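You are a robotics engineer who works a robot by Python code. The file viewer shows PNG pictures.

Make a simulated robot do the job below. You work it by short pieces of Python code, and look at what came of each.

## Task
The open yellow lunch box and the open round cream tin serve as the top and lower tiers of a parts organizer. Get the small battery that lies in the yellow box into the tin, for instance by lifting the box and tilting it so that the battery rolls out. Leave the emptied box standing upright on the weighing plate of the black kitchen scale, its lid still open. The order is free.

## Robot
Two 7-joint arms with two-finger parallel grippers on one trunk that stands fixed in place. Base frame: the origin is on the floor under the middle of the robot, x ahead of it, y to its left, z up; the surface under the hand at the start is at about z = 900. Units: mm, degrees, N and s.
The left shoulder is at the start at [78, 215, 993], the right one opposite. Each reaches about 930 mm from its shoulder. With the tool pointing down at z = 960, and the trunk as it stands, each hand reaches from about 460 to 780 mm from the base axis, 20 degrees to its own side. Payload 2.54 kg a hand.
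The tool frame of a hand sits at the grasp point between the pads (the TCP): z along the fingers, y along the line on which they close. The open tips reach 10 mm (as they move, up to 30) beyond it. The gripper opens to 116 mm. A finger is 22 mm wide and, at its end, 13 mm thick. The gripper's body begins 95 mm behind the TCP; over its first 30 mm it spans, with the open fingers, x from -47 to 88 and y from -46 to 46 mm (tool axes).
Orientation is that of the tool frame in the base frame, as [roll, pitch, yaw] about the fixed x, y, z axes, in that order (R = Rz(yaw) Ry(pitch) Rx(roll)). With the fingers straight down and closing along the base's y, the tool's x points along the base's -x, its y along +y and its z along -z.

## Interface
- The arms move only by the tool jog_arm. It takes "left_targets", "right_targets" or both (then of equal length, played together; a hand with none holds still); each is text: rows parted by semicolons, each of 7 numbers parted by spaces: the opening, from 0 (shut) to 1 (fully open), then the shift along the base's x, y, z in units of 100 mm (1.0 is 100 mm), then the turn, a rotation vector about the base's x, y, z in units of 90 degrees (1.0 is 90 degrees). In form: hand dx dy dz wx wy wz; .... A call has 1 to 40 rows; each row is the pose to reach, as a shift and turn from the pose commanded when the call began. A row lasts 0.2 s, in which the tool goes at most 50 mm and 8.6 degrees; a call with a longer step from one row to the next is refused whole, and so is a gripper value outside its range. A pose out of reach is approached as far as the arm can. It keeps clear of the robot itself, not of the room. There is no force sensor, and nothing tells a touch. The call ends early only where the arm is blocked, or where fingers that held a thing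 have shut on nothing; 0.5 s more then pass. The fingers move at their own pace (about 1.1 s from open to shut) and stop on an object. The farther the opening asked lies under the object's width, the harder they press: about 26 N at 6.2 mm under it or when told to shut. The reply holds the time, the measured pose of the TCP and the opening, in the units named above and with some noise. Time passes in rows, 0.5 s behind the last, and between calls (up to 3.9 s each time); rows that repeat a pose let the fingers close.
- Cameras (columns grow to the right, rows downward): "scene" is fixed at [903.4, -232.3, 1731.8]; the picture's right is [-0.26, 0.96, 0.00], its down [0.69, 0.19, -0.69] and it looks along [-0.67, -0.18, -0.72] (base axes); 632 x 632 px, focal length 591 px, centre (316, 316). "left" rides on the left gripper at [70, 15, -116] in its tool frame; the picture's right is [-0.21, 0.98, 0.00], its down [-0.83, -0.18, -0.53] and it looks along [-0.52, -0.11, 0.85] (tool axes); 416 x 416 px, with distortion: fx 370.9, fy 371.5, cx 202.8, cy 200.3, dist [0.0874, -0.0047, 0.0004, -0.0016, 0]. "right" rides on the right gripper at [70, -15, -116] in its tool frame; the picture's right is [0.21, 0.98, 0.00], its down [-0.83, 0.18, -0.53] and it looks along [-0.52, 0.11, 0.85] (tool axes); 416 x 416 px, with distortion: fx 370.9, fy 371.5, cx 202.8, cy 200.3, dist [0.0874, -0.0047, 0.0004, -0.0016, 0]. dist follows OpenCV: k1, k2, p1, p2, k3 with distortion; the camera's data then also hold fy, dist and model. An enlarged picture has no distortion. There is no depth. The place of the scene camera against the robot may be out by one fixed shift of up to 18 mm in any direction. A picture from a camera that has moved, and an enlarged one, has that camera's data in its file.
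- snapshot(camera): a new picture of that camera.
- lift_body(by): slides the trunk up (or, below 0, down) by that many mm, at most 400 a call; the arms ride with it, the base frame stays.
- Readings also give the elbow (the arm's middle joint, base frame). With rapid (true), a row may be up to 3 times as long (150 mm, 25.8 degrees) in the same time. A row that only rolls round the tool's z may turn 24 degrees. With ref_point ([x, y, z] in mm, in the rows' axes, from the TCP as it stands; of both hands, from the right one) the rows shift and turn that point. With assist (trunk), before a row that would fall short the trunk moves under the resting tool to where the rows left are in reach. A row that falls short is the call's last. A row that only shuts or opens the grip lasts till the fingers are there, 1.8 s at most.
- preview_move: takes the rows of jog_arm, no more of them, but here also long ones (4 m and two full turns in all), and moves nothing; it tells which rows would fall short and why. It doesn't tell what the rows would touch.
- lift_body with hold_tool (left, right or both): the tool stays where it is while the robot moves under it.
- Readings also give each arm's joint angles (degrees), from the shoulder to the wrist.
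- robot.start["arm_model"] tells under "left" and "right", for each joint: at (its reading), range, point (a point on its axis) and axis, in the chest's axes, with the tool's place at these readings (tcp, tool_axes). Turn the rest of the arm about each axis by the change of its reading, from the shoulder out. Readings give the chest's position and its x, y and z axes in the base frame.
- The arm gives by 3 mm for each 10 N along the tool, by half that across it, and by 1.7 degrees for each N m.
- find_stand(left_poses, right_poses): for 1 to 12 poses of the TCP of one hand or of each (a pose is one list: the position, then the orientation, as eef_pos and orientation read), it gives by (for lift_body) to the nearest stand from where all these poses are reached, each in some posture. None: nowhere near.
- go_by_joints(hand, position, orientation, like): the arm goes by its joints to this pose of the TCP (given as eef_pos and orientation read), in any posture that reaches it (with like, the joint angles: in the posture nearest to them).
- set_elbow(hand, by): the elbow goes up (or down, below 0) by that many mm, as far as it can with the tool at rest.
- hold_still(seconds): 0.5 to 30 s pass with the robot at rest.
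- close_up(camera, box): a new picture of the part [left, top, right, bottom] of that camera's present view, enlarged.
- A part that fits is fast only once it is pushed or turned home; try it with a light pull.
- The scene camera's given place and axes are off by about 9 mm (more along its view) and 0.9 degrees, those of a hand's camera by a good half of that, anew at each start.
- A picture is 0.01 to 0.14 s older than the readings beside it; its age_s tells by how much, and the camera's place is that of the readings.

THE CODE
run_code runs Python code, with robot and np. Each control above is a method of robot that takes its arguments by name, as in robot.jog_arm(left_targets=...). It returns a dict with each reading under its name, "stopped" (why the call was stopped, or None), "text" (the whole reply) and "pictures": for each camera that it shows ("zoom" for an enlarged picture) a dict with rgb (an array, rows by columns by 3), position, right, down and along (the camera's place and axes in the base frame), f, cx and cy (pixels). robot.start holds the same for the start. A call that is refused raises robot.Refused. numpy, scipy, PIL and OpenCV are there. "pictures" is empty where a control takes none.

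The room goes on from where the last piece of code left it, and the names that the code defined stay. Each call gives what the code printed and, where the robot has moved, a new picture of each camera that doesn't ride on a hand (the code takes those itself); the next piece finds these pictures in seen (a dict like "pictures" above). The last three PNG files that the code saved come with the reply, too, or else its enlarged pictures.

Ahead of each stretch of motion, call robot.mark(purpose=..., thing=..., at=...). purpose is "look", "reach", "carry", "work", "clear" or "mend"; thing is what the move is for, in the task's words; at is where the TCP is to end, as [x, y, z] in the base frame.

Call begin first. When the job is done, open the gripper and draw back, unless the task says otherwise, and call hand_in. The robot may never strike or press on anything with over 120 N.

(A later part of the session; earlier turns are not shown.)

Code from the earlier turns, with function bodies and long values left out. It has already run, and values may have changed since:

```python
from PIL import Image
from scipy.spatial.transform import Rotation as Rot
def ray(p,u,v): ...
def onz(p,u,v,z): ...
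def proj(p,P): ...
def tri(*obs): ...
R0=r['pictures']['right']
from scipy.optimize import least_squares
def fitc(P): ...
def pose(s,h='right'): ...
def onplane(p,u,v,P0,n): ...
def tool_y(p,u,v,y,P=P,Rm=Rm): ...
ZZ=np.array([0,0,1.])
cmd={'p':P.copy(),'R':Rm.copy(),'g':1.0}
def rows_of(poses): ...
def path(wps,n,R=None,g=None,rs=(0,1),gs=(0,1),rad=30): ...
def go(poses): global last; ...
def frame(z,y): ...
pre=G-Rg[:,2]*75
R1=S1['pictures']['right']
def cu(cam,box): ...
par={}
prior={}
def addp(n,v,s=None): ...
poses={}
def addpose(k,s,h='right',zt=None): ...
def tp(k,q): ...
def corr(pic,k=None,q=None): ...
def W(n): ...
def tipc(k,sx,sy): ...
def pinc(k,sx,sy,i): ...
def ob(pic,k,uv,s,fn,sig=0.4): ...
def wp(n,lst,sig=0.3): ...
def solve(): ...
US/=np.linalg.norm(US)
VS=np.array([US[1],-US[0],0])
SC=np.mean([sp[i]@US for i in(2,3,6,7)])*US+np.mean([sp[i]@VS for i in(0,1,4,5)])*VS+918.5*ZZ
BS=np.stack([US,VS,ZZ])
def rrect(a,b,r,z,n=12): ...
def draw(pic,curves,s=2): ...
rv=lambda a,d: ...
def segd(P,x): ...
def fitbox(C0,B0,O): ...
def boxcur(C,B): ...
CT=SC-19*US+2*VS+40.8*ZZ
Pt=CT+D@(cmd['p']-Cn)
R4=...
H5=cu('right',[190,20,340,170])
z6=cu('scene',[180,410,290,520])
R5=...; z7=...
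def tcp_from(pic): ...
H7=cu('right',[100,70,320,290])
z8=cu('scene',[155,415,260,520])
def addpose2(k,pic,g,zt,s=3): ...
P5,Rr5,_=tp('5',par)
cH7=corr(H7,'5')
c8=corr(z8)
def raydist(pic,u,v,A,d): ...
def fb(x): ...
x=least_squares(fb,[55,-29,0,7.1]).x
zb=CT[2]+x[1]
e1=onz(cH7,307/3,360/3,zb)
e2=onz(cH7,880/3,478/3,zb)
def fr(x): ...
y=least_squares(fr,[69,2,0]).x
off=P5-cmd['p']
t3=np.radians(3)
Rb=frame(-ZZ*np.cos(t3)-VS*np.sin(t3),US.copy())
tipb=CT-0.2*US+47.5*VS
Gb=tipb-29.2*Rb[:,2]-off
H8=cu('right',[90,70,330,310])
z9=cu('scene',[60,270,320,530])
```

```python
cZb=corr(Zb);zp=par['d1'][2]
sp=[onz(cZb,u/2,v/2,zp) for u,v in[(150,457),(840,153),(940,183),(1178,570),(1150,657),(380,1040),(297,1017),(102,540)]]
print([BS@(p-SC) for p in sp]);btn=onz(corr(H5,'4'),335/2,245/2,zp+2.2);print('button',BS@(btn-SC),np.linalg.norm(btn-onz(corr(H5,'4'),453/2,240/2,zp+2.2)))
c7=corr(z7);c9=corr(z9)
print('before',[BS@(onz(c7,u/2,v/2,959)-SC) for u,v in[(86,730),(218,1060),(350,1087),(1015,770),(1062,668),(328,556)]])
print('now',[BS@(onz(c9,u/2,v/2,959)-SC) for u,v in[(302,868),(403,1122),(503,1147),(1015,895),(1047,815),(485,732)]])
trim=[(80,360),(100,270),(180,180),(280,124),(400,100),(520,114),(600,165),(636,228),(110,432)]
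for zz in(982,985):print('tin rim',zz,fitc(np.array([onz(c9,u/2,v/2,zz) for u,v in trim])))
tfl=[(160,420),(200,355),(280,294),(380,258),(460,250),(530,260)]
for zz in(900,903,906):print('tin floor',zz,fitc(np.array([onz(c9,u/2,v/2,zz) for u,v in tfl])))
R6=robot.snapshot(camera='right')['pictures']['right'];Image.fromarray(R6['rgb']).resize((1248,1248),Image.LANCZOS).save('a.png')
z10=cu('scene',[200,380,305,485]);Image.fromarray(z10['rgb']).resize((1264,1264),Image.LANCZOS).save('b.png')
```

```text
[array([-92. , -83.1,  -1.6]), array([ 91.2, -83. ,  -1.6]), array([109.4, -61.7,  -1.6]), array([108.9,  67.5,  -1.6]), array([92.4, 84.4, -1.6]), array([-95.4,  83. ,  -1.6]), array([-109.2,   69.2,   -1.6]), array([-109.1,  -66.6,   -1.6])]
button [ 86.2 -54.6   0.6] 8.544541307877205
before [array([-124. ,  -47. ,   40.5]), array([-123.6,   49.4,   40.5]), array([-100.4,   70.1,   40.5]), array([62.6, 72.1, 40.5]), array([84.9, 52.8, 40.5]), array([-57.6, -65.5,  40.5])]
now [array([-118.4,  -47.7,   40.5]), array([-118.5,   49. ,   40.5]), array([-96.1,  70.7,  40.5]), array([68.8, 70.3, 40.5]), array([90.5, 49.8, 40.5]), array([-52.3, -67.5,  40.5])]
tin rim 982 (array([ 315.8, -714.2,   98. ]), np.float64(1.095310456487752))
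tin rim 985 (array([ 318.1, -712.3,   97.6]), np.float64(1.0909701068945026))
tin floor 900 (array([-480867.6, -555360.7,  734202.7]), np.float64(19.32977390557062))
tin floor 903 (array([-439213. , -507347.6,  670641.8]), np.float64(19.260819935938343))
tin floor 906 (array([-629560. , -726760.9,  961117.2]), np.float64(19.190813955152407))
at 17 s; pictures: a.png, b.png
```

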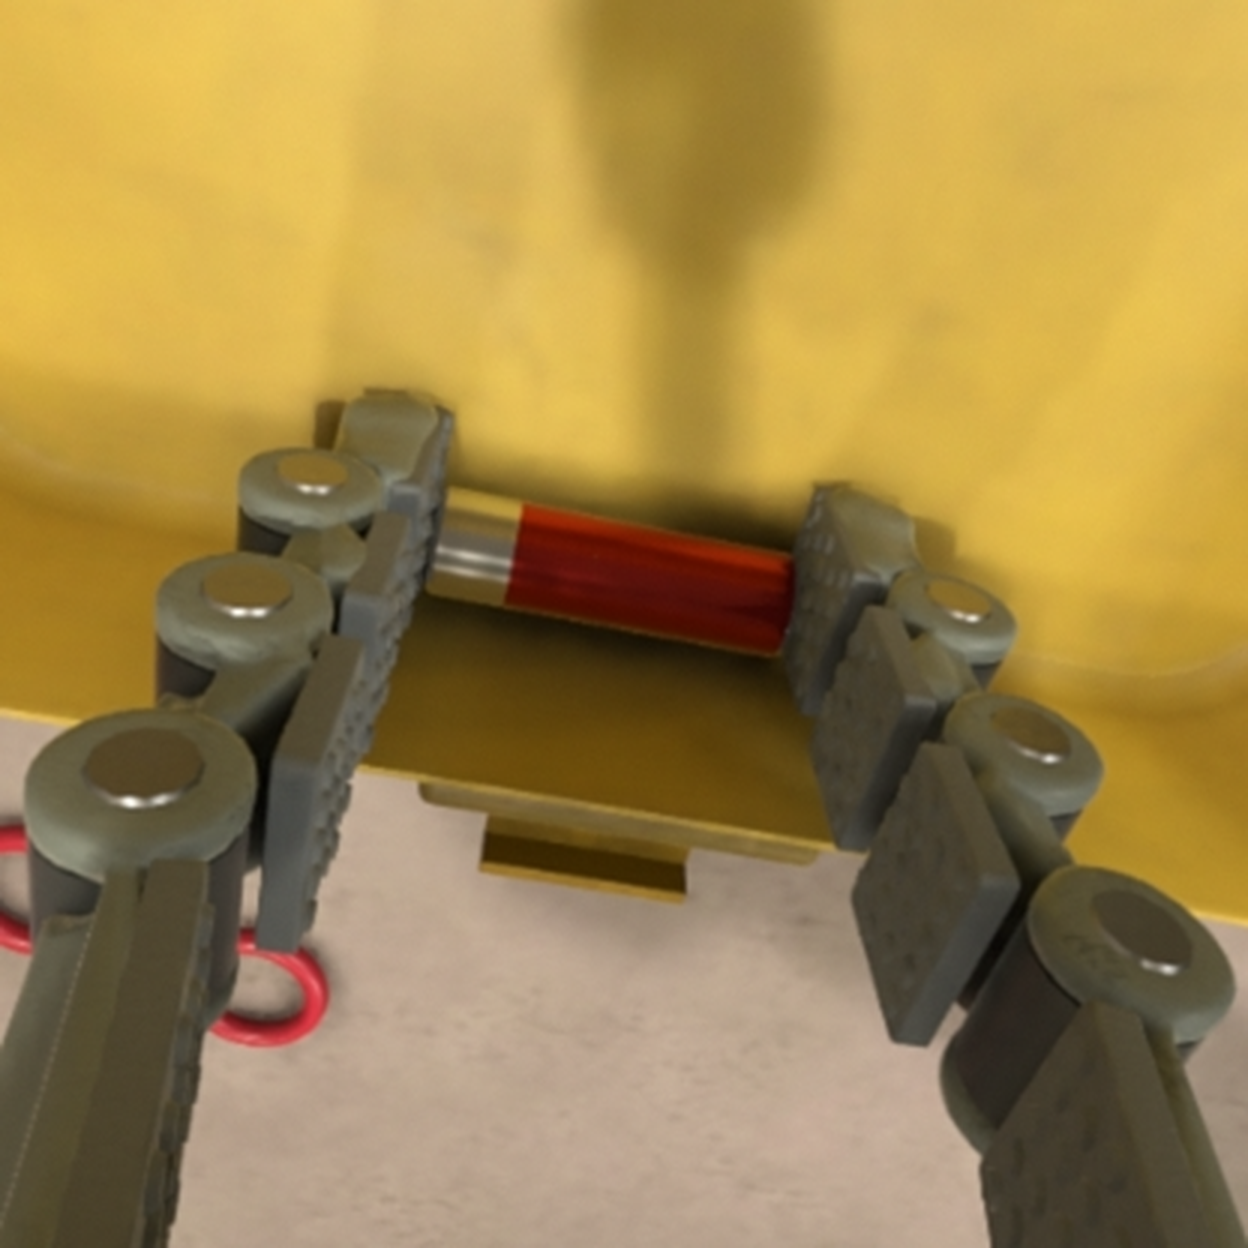

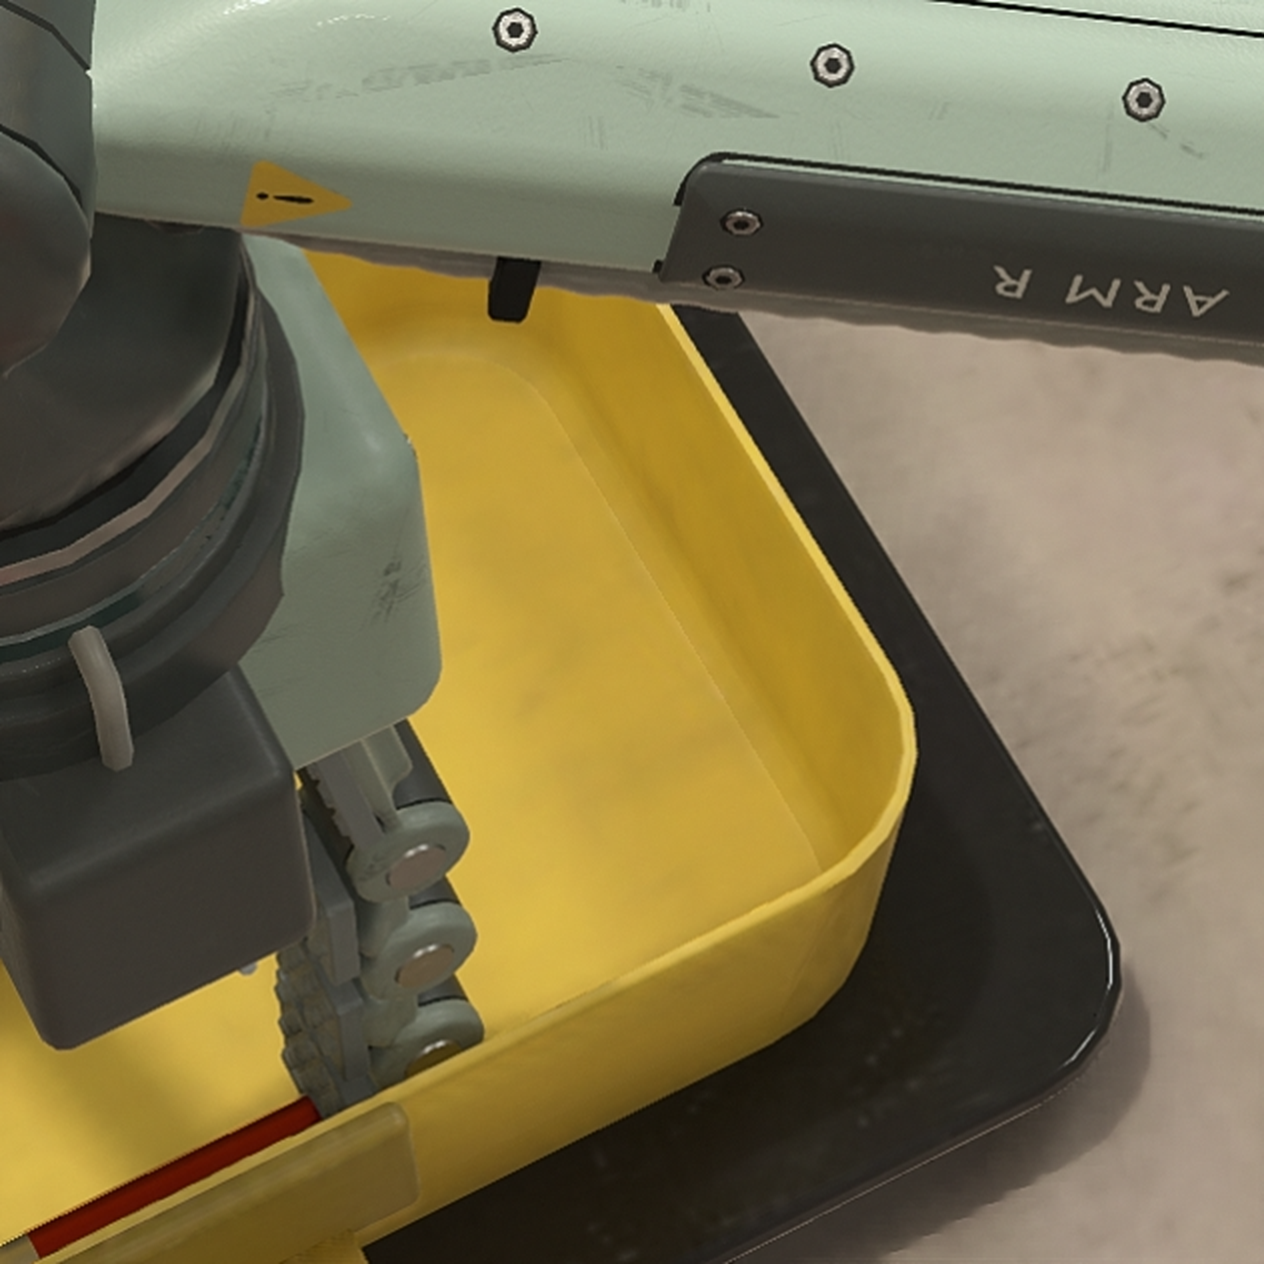

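```python
TC=np.array([317,-713.2,0])
for zz in(900,903,906):print(zz,np.array([np.linalg.norm((onz(c9,u/2,v/2,zz)-TC)[:2]) for u,v in tfl]))
N=cmd['p']-5*US+7*VS
robot.mark(purpose='mend',thing='yellow lunch box',at=N.tolist())
go(path([N],3))
z11=cu('scene',[60,270,320,530])
Image.fromarray(draw(corr(z11),boxcur(SC-19*US+7*VS+40.5*ZZ,BS))).save('b.png')
R7=robot.snapshot(camera='right')['pictures']['right'];Image.fromarray(R7['rgb']).resize((832,832),Image.LANCZOS).save('a.png')
Rd=frame(-ZZ.copy(),US.copy())
w1=cmd['p']-20*VS;w1[2]=1165
TD=TC-15*VS;w2=TD+1165*ZZ;w3=TD+1020*ZZ
pv=robot.preview_move(right_targets=rows_of(path([w1,w2,w3],22,R=Rd,rad=95)+[(TD+935*ZZ,Rd,.38)]));print(pv.keys(),pv['text'],last['right_elbow'])
```

```text
900 [ 97.9  99.8 100.1  99.2  98.6  97.5]
903 [96.2 97.4 97.1 96.2 95.8 95.1]
906 [94.6 95.1 94.2 93.1 93.  92.8]
stopped None t 18.3 pos [ 530.7 -493.2  953.6] err [-1.2 -0.3  1.3] rot err [-0.2  0.1  0.1] gap 49.5 [107.5, -8.8, 82.2, 76.0, 72.5, 102.5, 63.8]
dict_keys(['stopped', 'text', 'every row is in reach', 'pictures']) every row is in reach [413.1, -181.8, 1100.9]
at 18 s; pictures: scene, b.png, a.png
```

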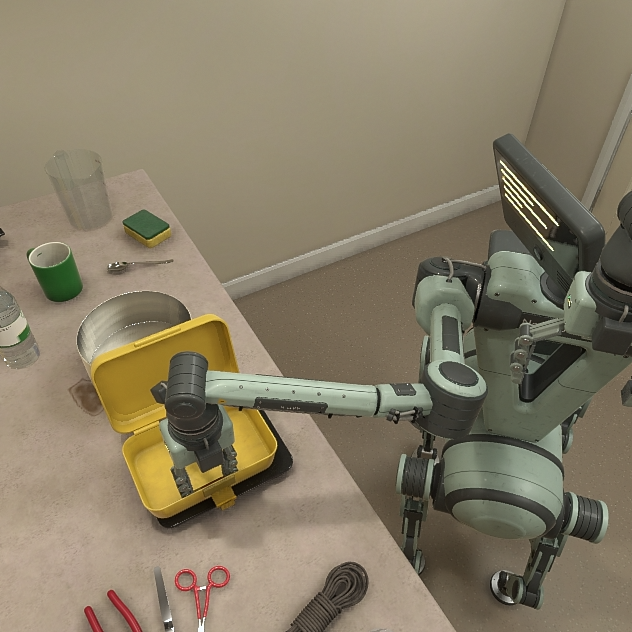

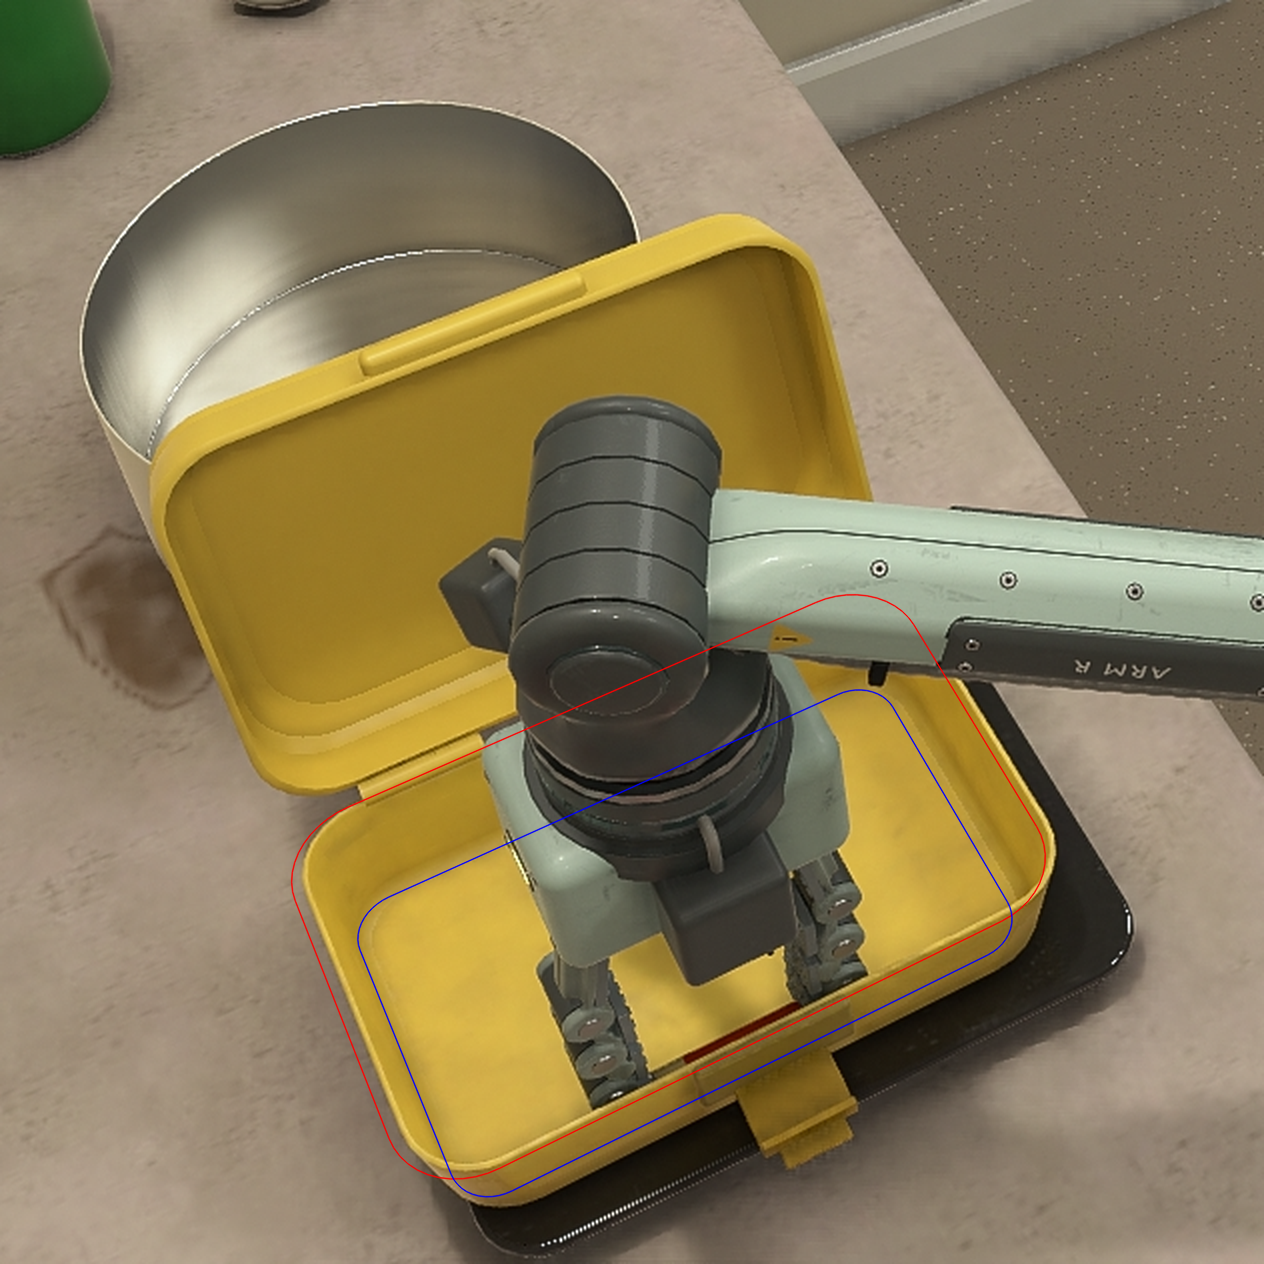

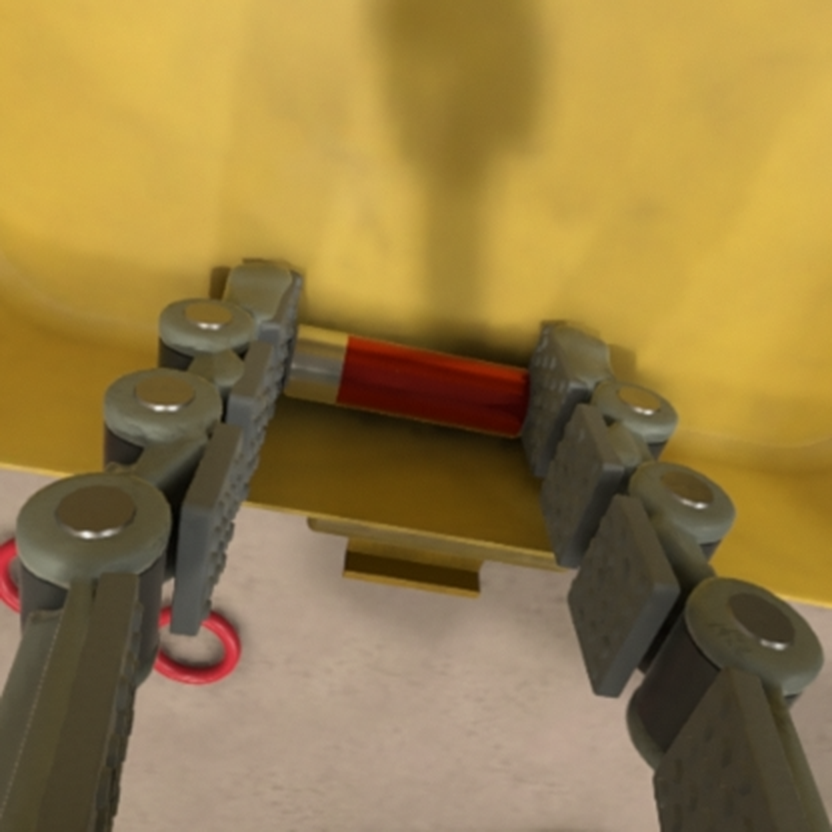

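```python
robot.mark(purpose='carry',thing='small battery',at=(TD+937*ZZ).tolist())
go(path([w1,w2,w3],22,R=Rd,rs=(0.1,0.8),rad=95));S8=last
print(last['right_elbow'],last['chest position'])
R8=robot.snapshot(camera='right')['pictures']['right'];Image.fromarray(R8['rgb']).resize((1248,1248),Image.LANCZOS).save('a.png')
print(tcp_from(R8)[0]-cmd['p'])
z12=cu('scene',[50,270,320,540]);Image.fromarray(z12['rgb']).resize((1264,1264),Image.LANCZOS).save('b.png')
```

```text
stopped None t 23.0 pos [ 305.7 -723.2 1021.1] err [-0.7  0.7  1.1] rot err [ 0.1 -0.1  0.1] gap 49.5 [138.3, 26.0, 88.9, 60.4, 42.4, 93.4, 46.3]
[282.1, -386.4, 1223.6] [48.4, -0.1, 993.6]
[-0.9 -0.8 -0.1]
at 23 s; pictures: scene, a.png, b.png
```

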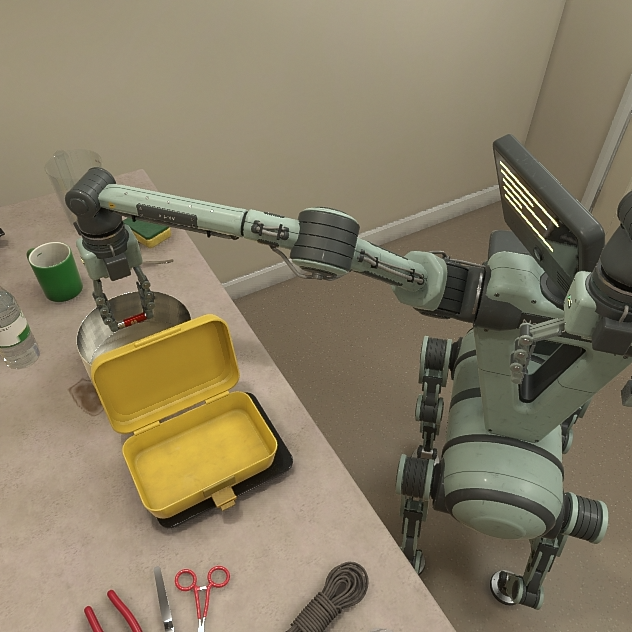

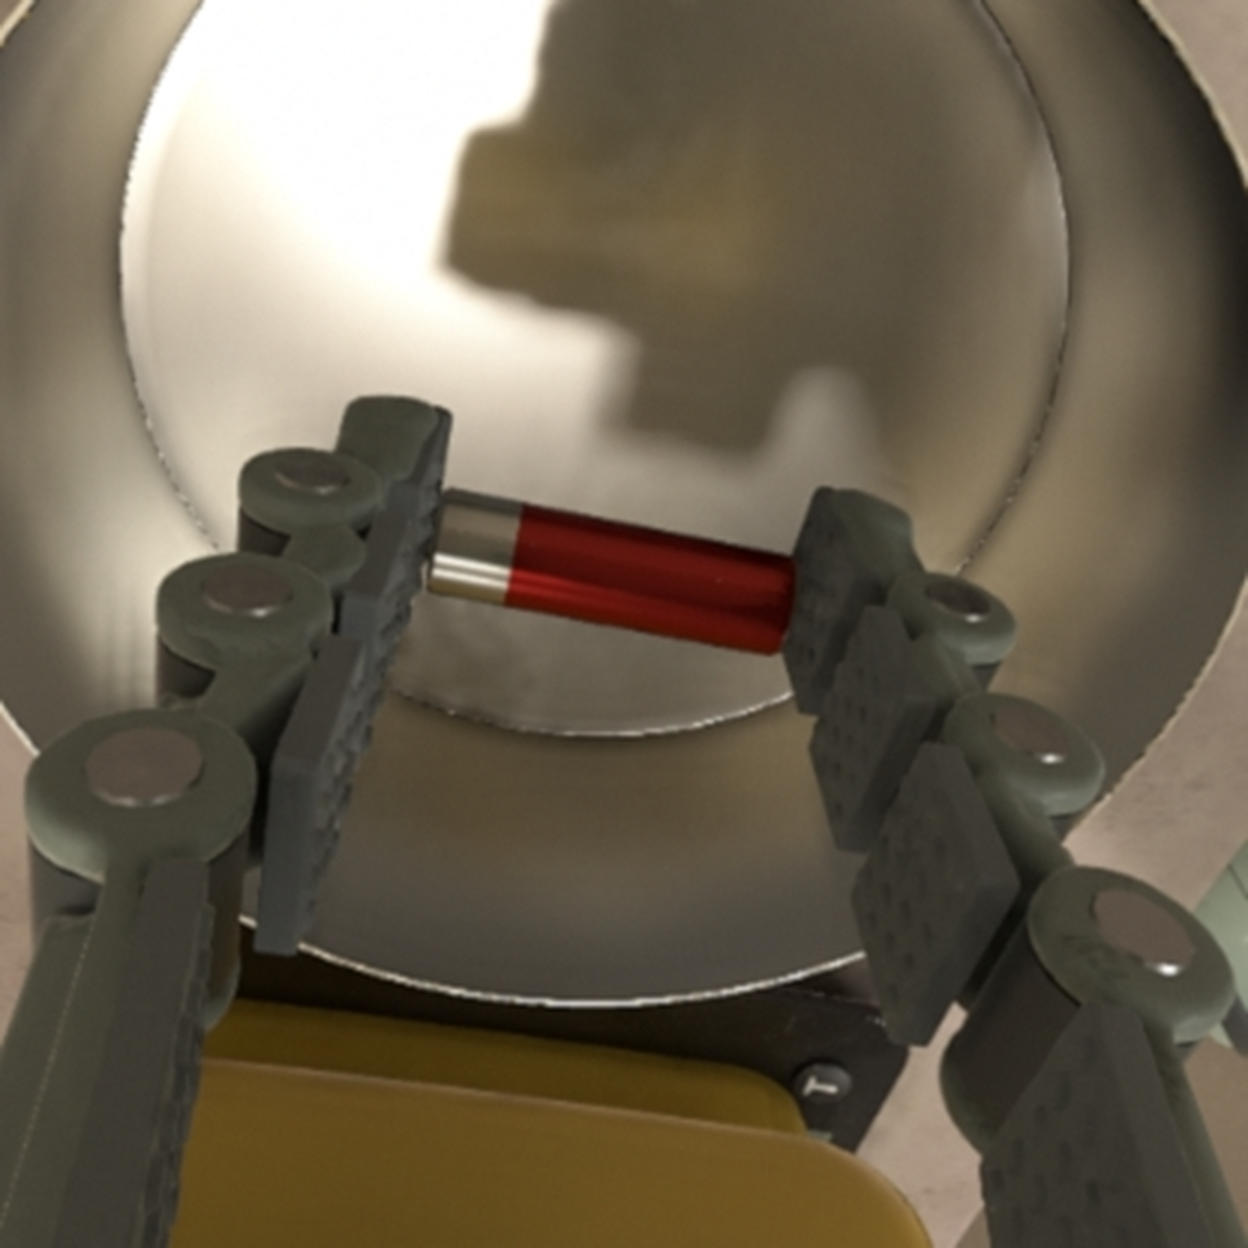

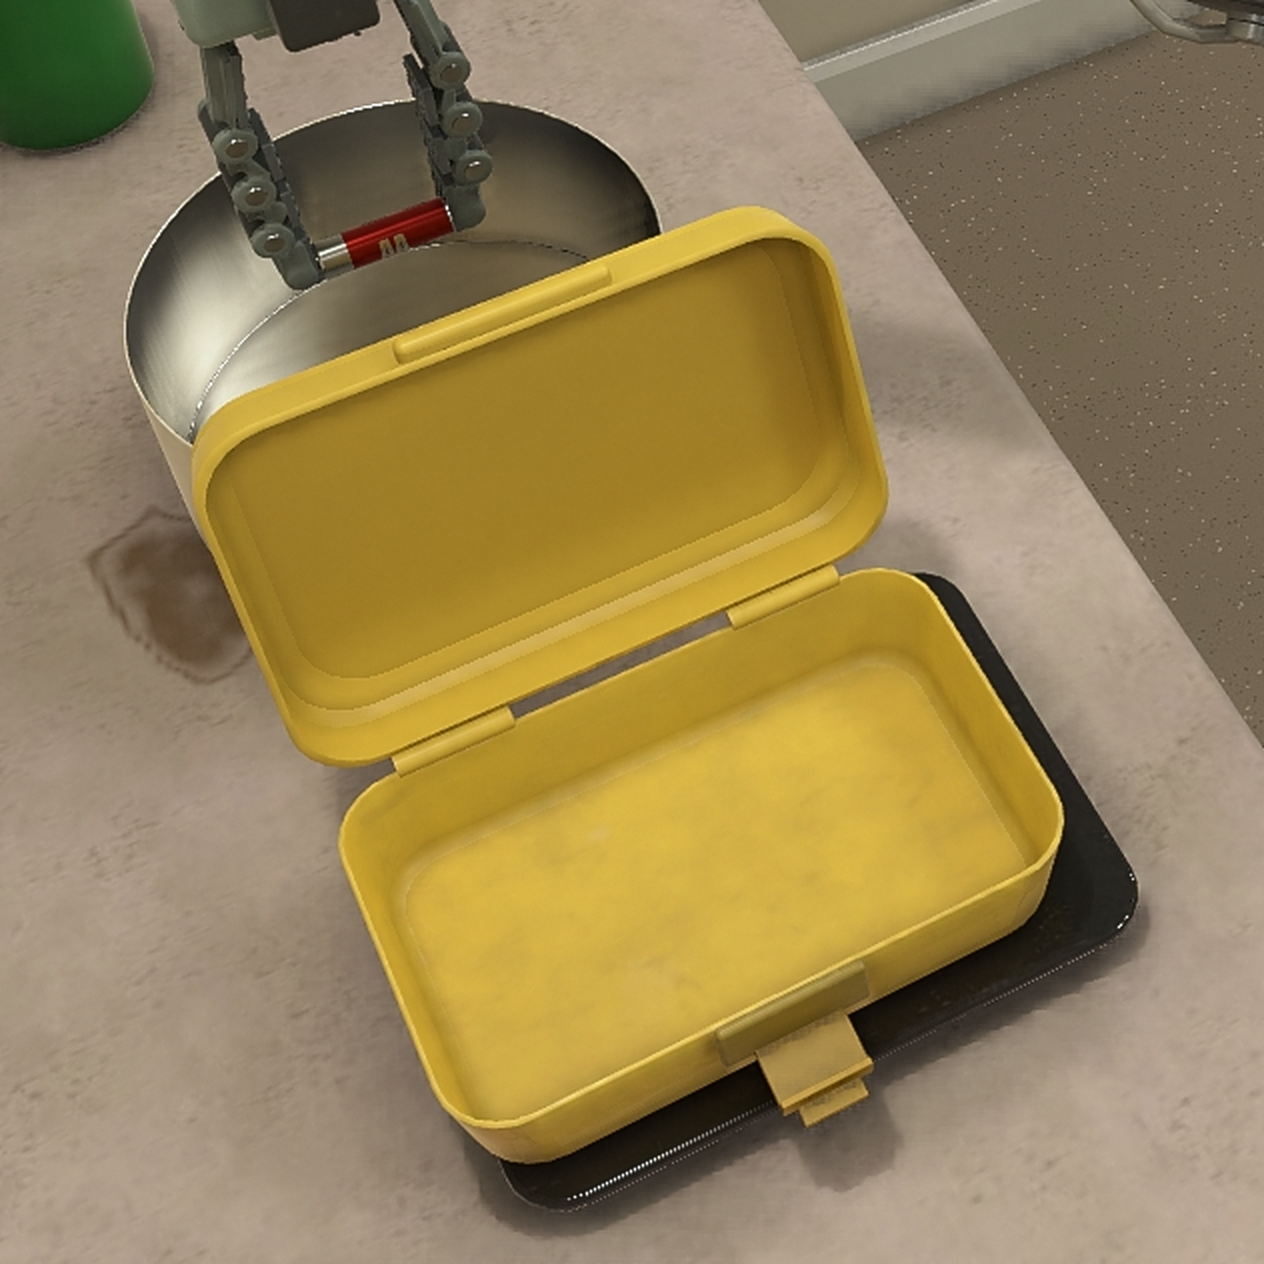

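```python
cR8=corr(R8,'x')
fl8=[(190,10),(125,200),(145,415),(450,713),(600,735),(760,705),(1000,530),(1068,280),(1000,35)]
rm8=[(300,945),(600,1003),(850,957),(1130,772),(1230,635),(1230,150),(1160,25),(20,735)]
def ff(x,A,Bp):
    return [np.linalg.norm(onz(cR8,u/3,v/3,x[2])[:2]-x[:2])-x[3] for u,v in A]+[np.linalg.norm(onz(c9,u/2,v/2,x[2])[:2]-x[:2])-x[3] for u,v in Bp]
a=least_squares(ff,[317,-713,903,96],args=(fl8,tfl));print(a.x,np.abs(a.fun).max())
b=least_squares(ff,[317,-713,984,97],args=(rm8,trim));print(b.x,np.abs(b.fun).max())
H9=cu('right',[235,320,315,400]);Image.fromarray(H9['rgb']).resize((832,832),Image.LANCZOS).save('a.png')
```

```text
[ 316.8 -714.   901.2   97.4] 2.1964255209731363
[ 316.5 -713.8  982.8   97.9] 1.1694236390843855
at 23 s; pictures: a.png
```

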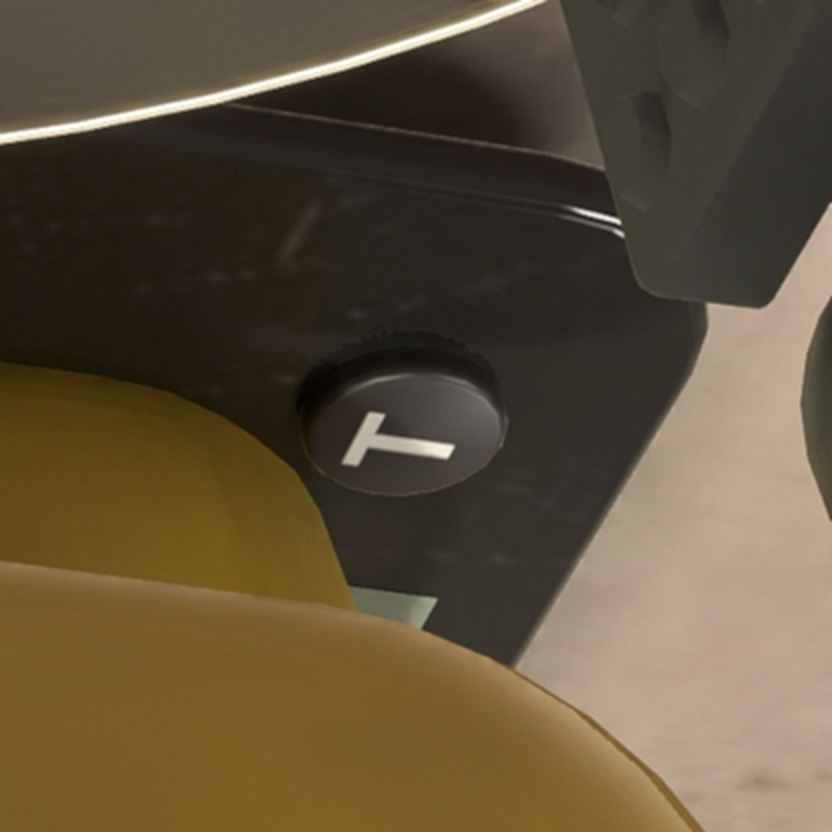

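```python
E=TD+935*ZZ
robot.mark(purpose='carry',thing='small battery',at=E.tolist())
go(path([E],6));print(last['right_elbow'])
if last['stopped'] is None:
    END=TD+1110*ZZ+30*US-10*VS
    robot.mark(purpose='clear',thing='small battery',at=END.tolist())
    go([(E,Rd,0.58)])
R9=robot.snapshot(camera='right')['pictures']['right'];Image.fromarray(R9['rgb']).resize((832,832),Image.LANCZOS).save('a.png')
```

```text
stopped None t 24.6 pos [ 306.  -724.2  935.7] err [-0.4 -0.3  0.7] rot err [ 0.1 -0.1  0.1] gap 49.5 [133.3, 25.8, 94.7, 70.9, 45.2, 82.3, 42.8]
[302.1, -381.9, 1201.9]
stopped None t 25.4 pos [ 306.1 -724.2  935.8] err [-0.3 -0.3  0.8] rot err [ 0.1 -0.1  0.1] gap 67.0 [133.3, 25.8, 94.7, 70.8, 45.2, 82.4, 42.8]
at 26 s; pictures: scene, a.png
```

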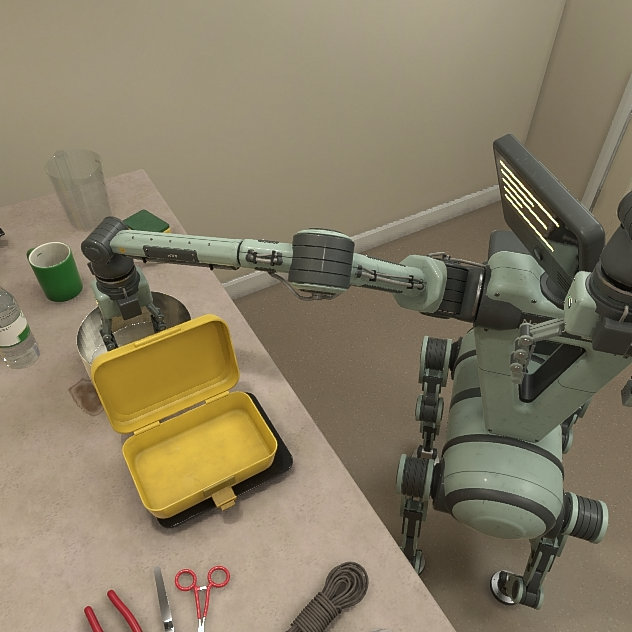

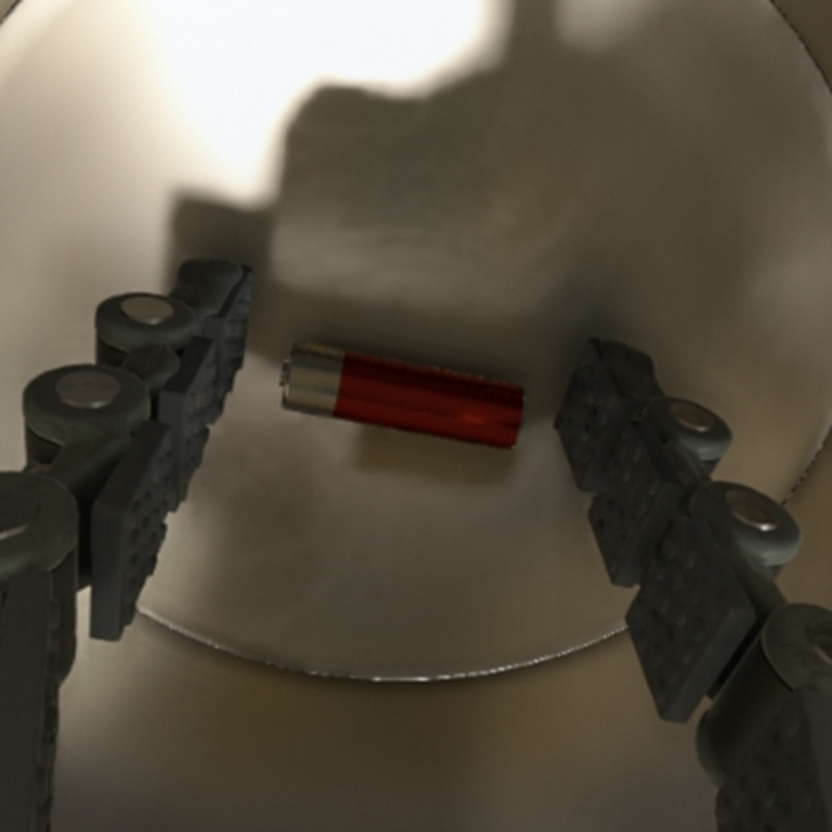

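```python
END=TD+1140*ZZ+60*US-25*VS
robot.mark(purpose='clear',thing='small battery',at=END.tolist())
go(path([TD+1055*ZZ,END],9,g=1.0,gs=(0.45,1),rad=35))
R10=robot.snapshot(camera='right')['pictures']['right'];Image.fromarray(R10['rgb']).resize((832,832),Image.LANCZOS).save('a.png')
z13=cu('scene',[0,230,330,560]);Image.fromarray(z13['rgb']).resize((1000,1000),Image.LANCZOS).save('b.png')
```

```text
stopped None t 27.9 pos [ 245.8 -699.4 1141.2] err [-0.4  0.   1.2] rot err [ 0.  -0.1  0.1] gap 116.1 [150.1, 24.3, 80.4, 51.3, 35.2, 106.5, 45.4]
at 28 s; pictures: scene, a.png, b.png
```

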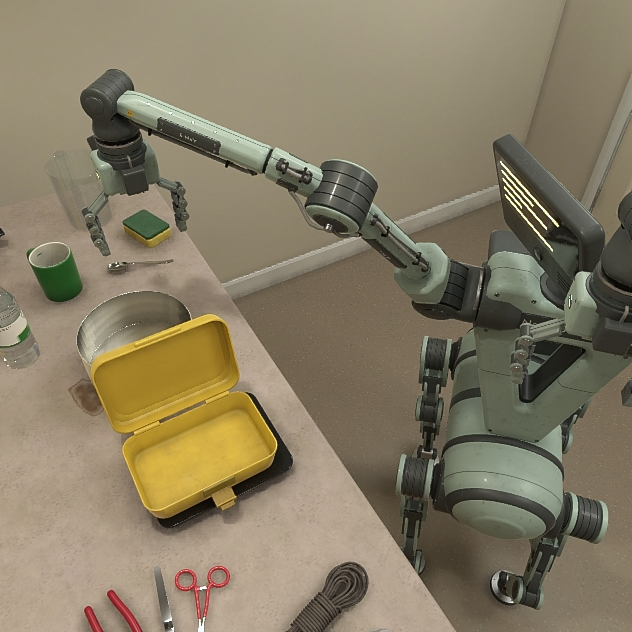

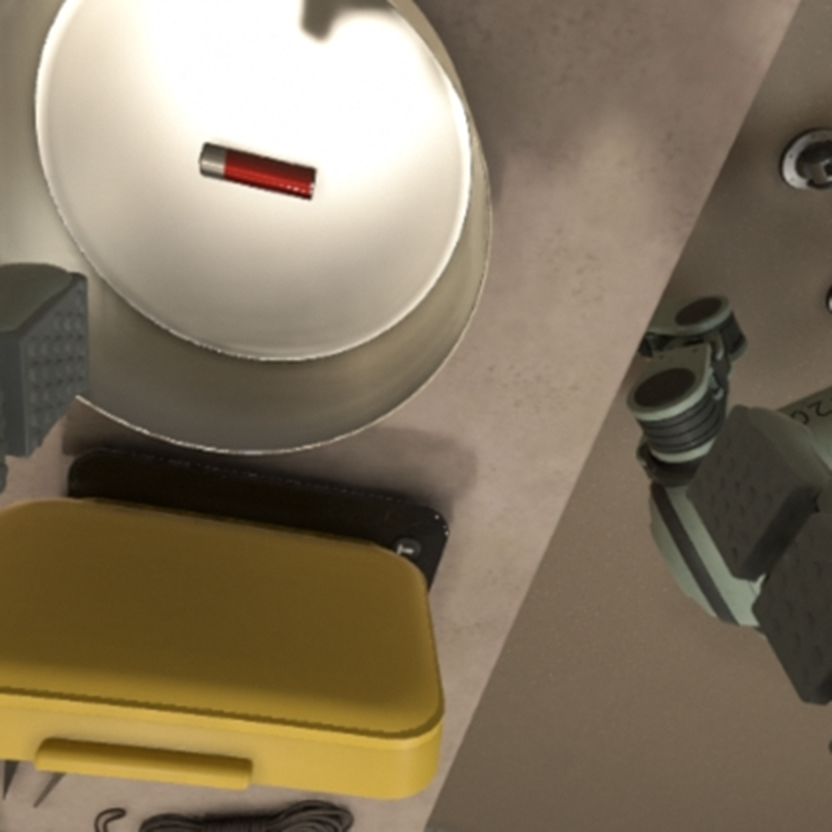

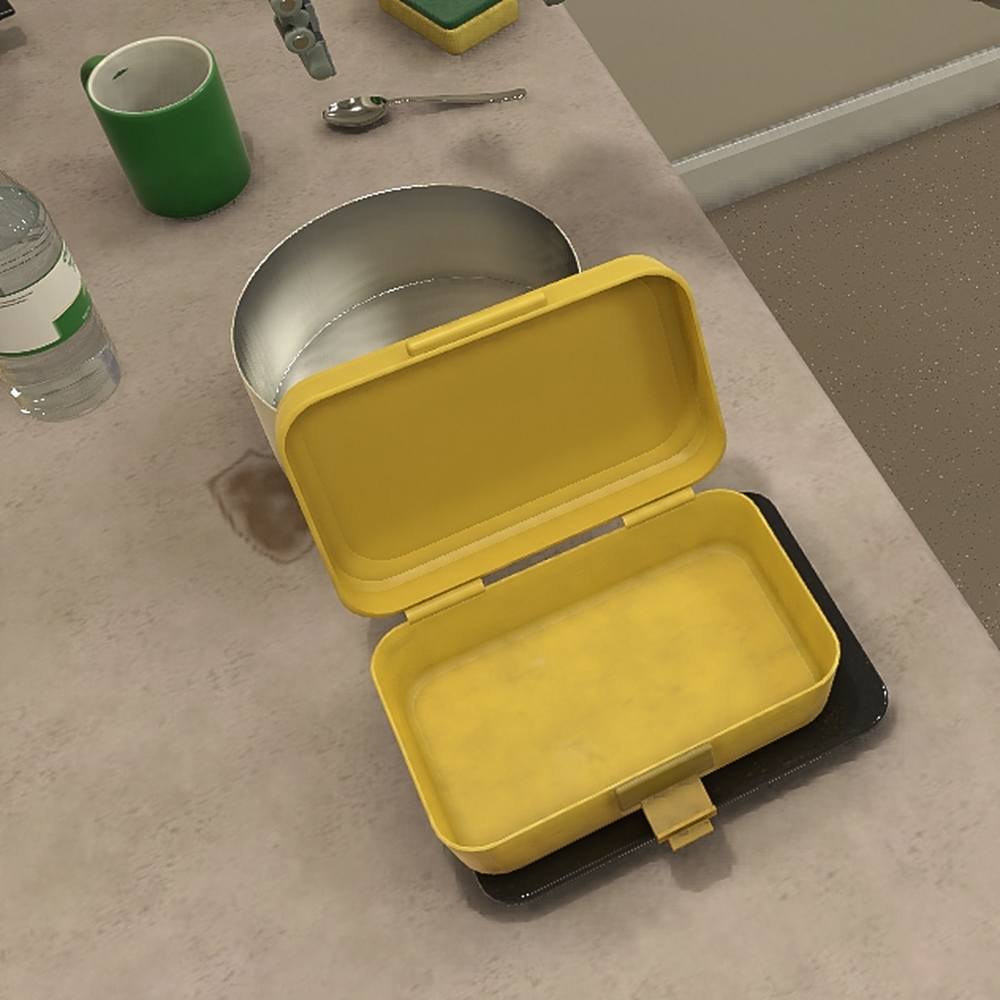

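Request:
hand_in()

```text
Handed in.
```

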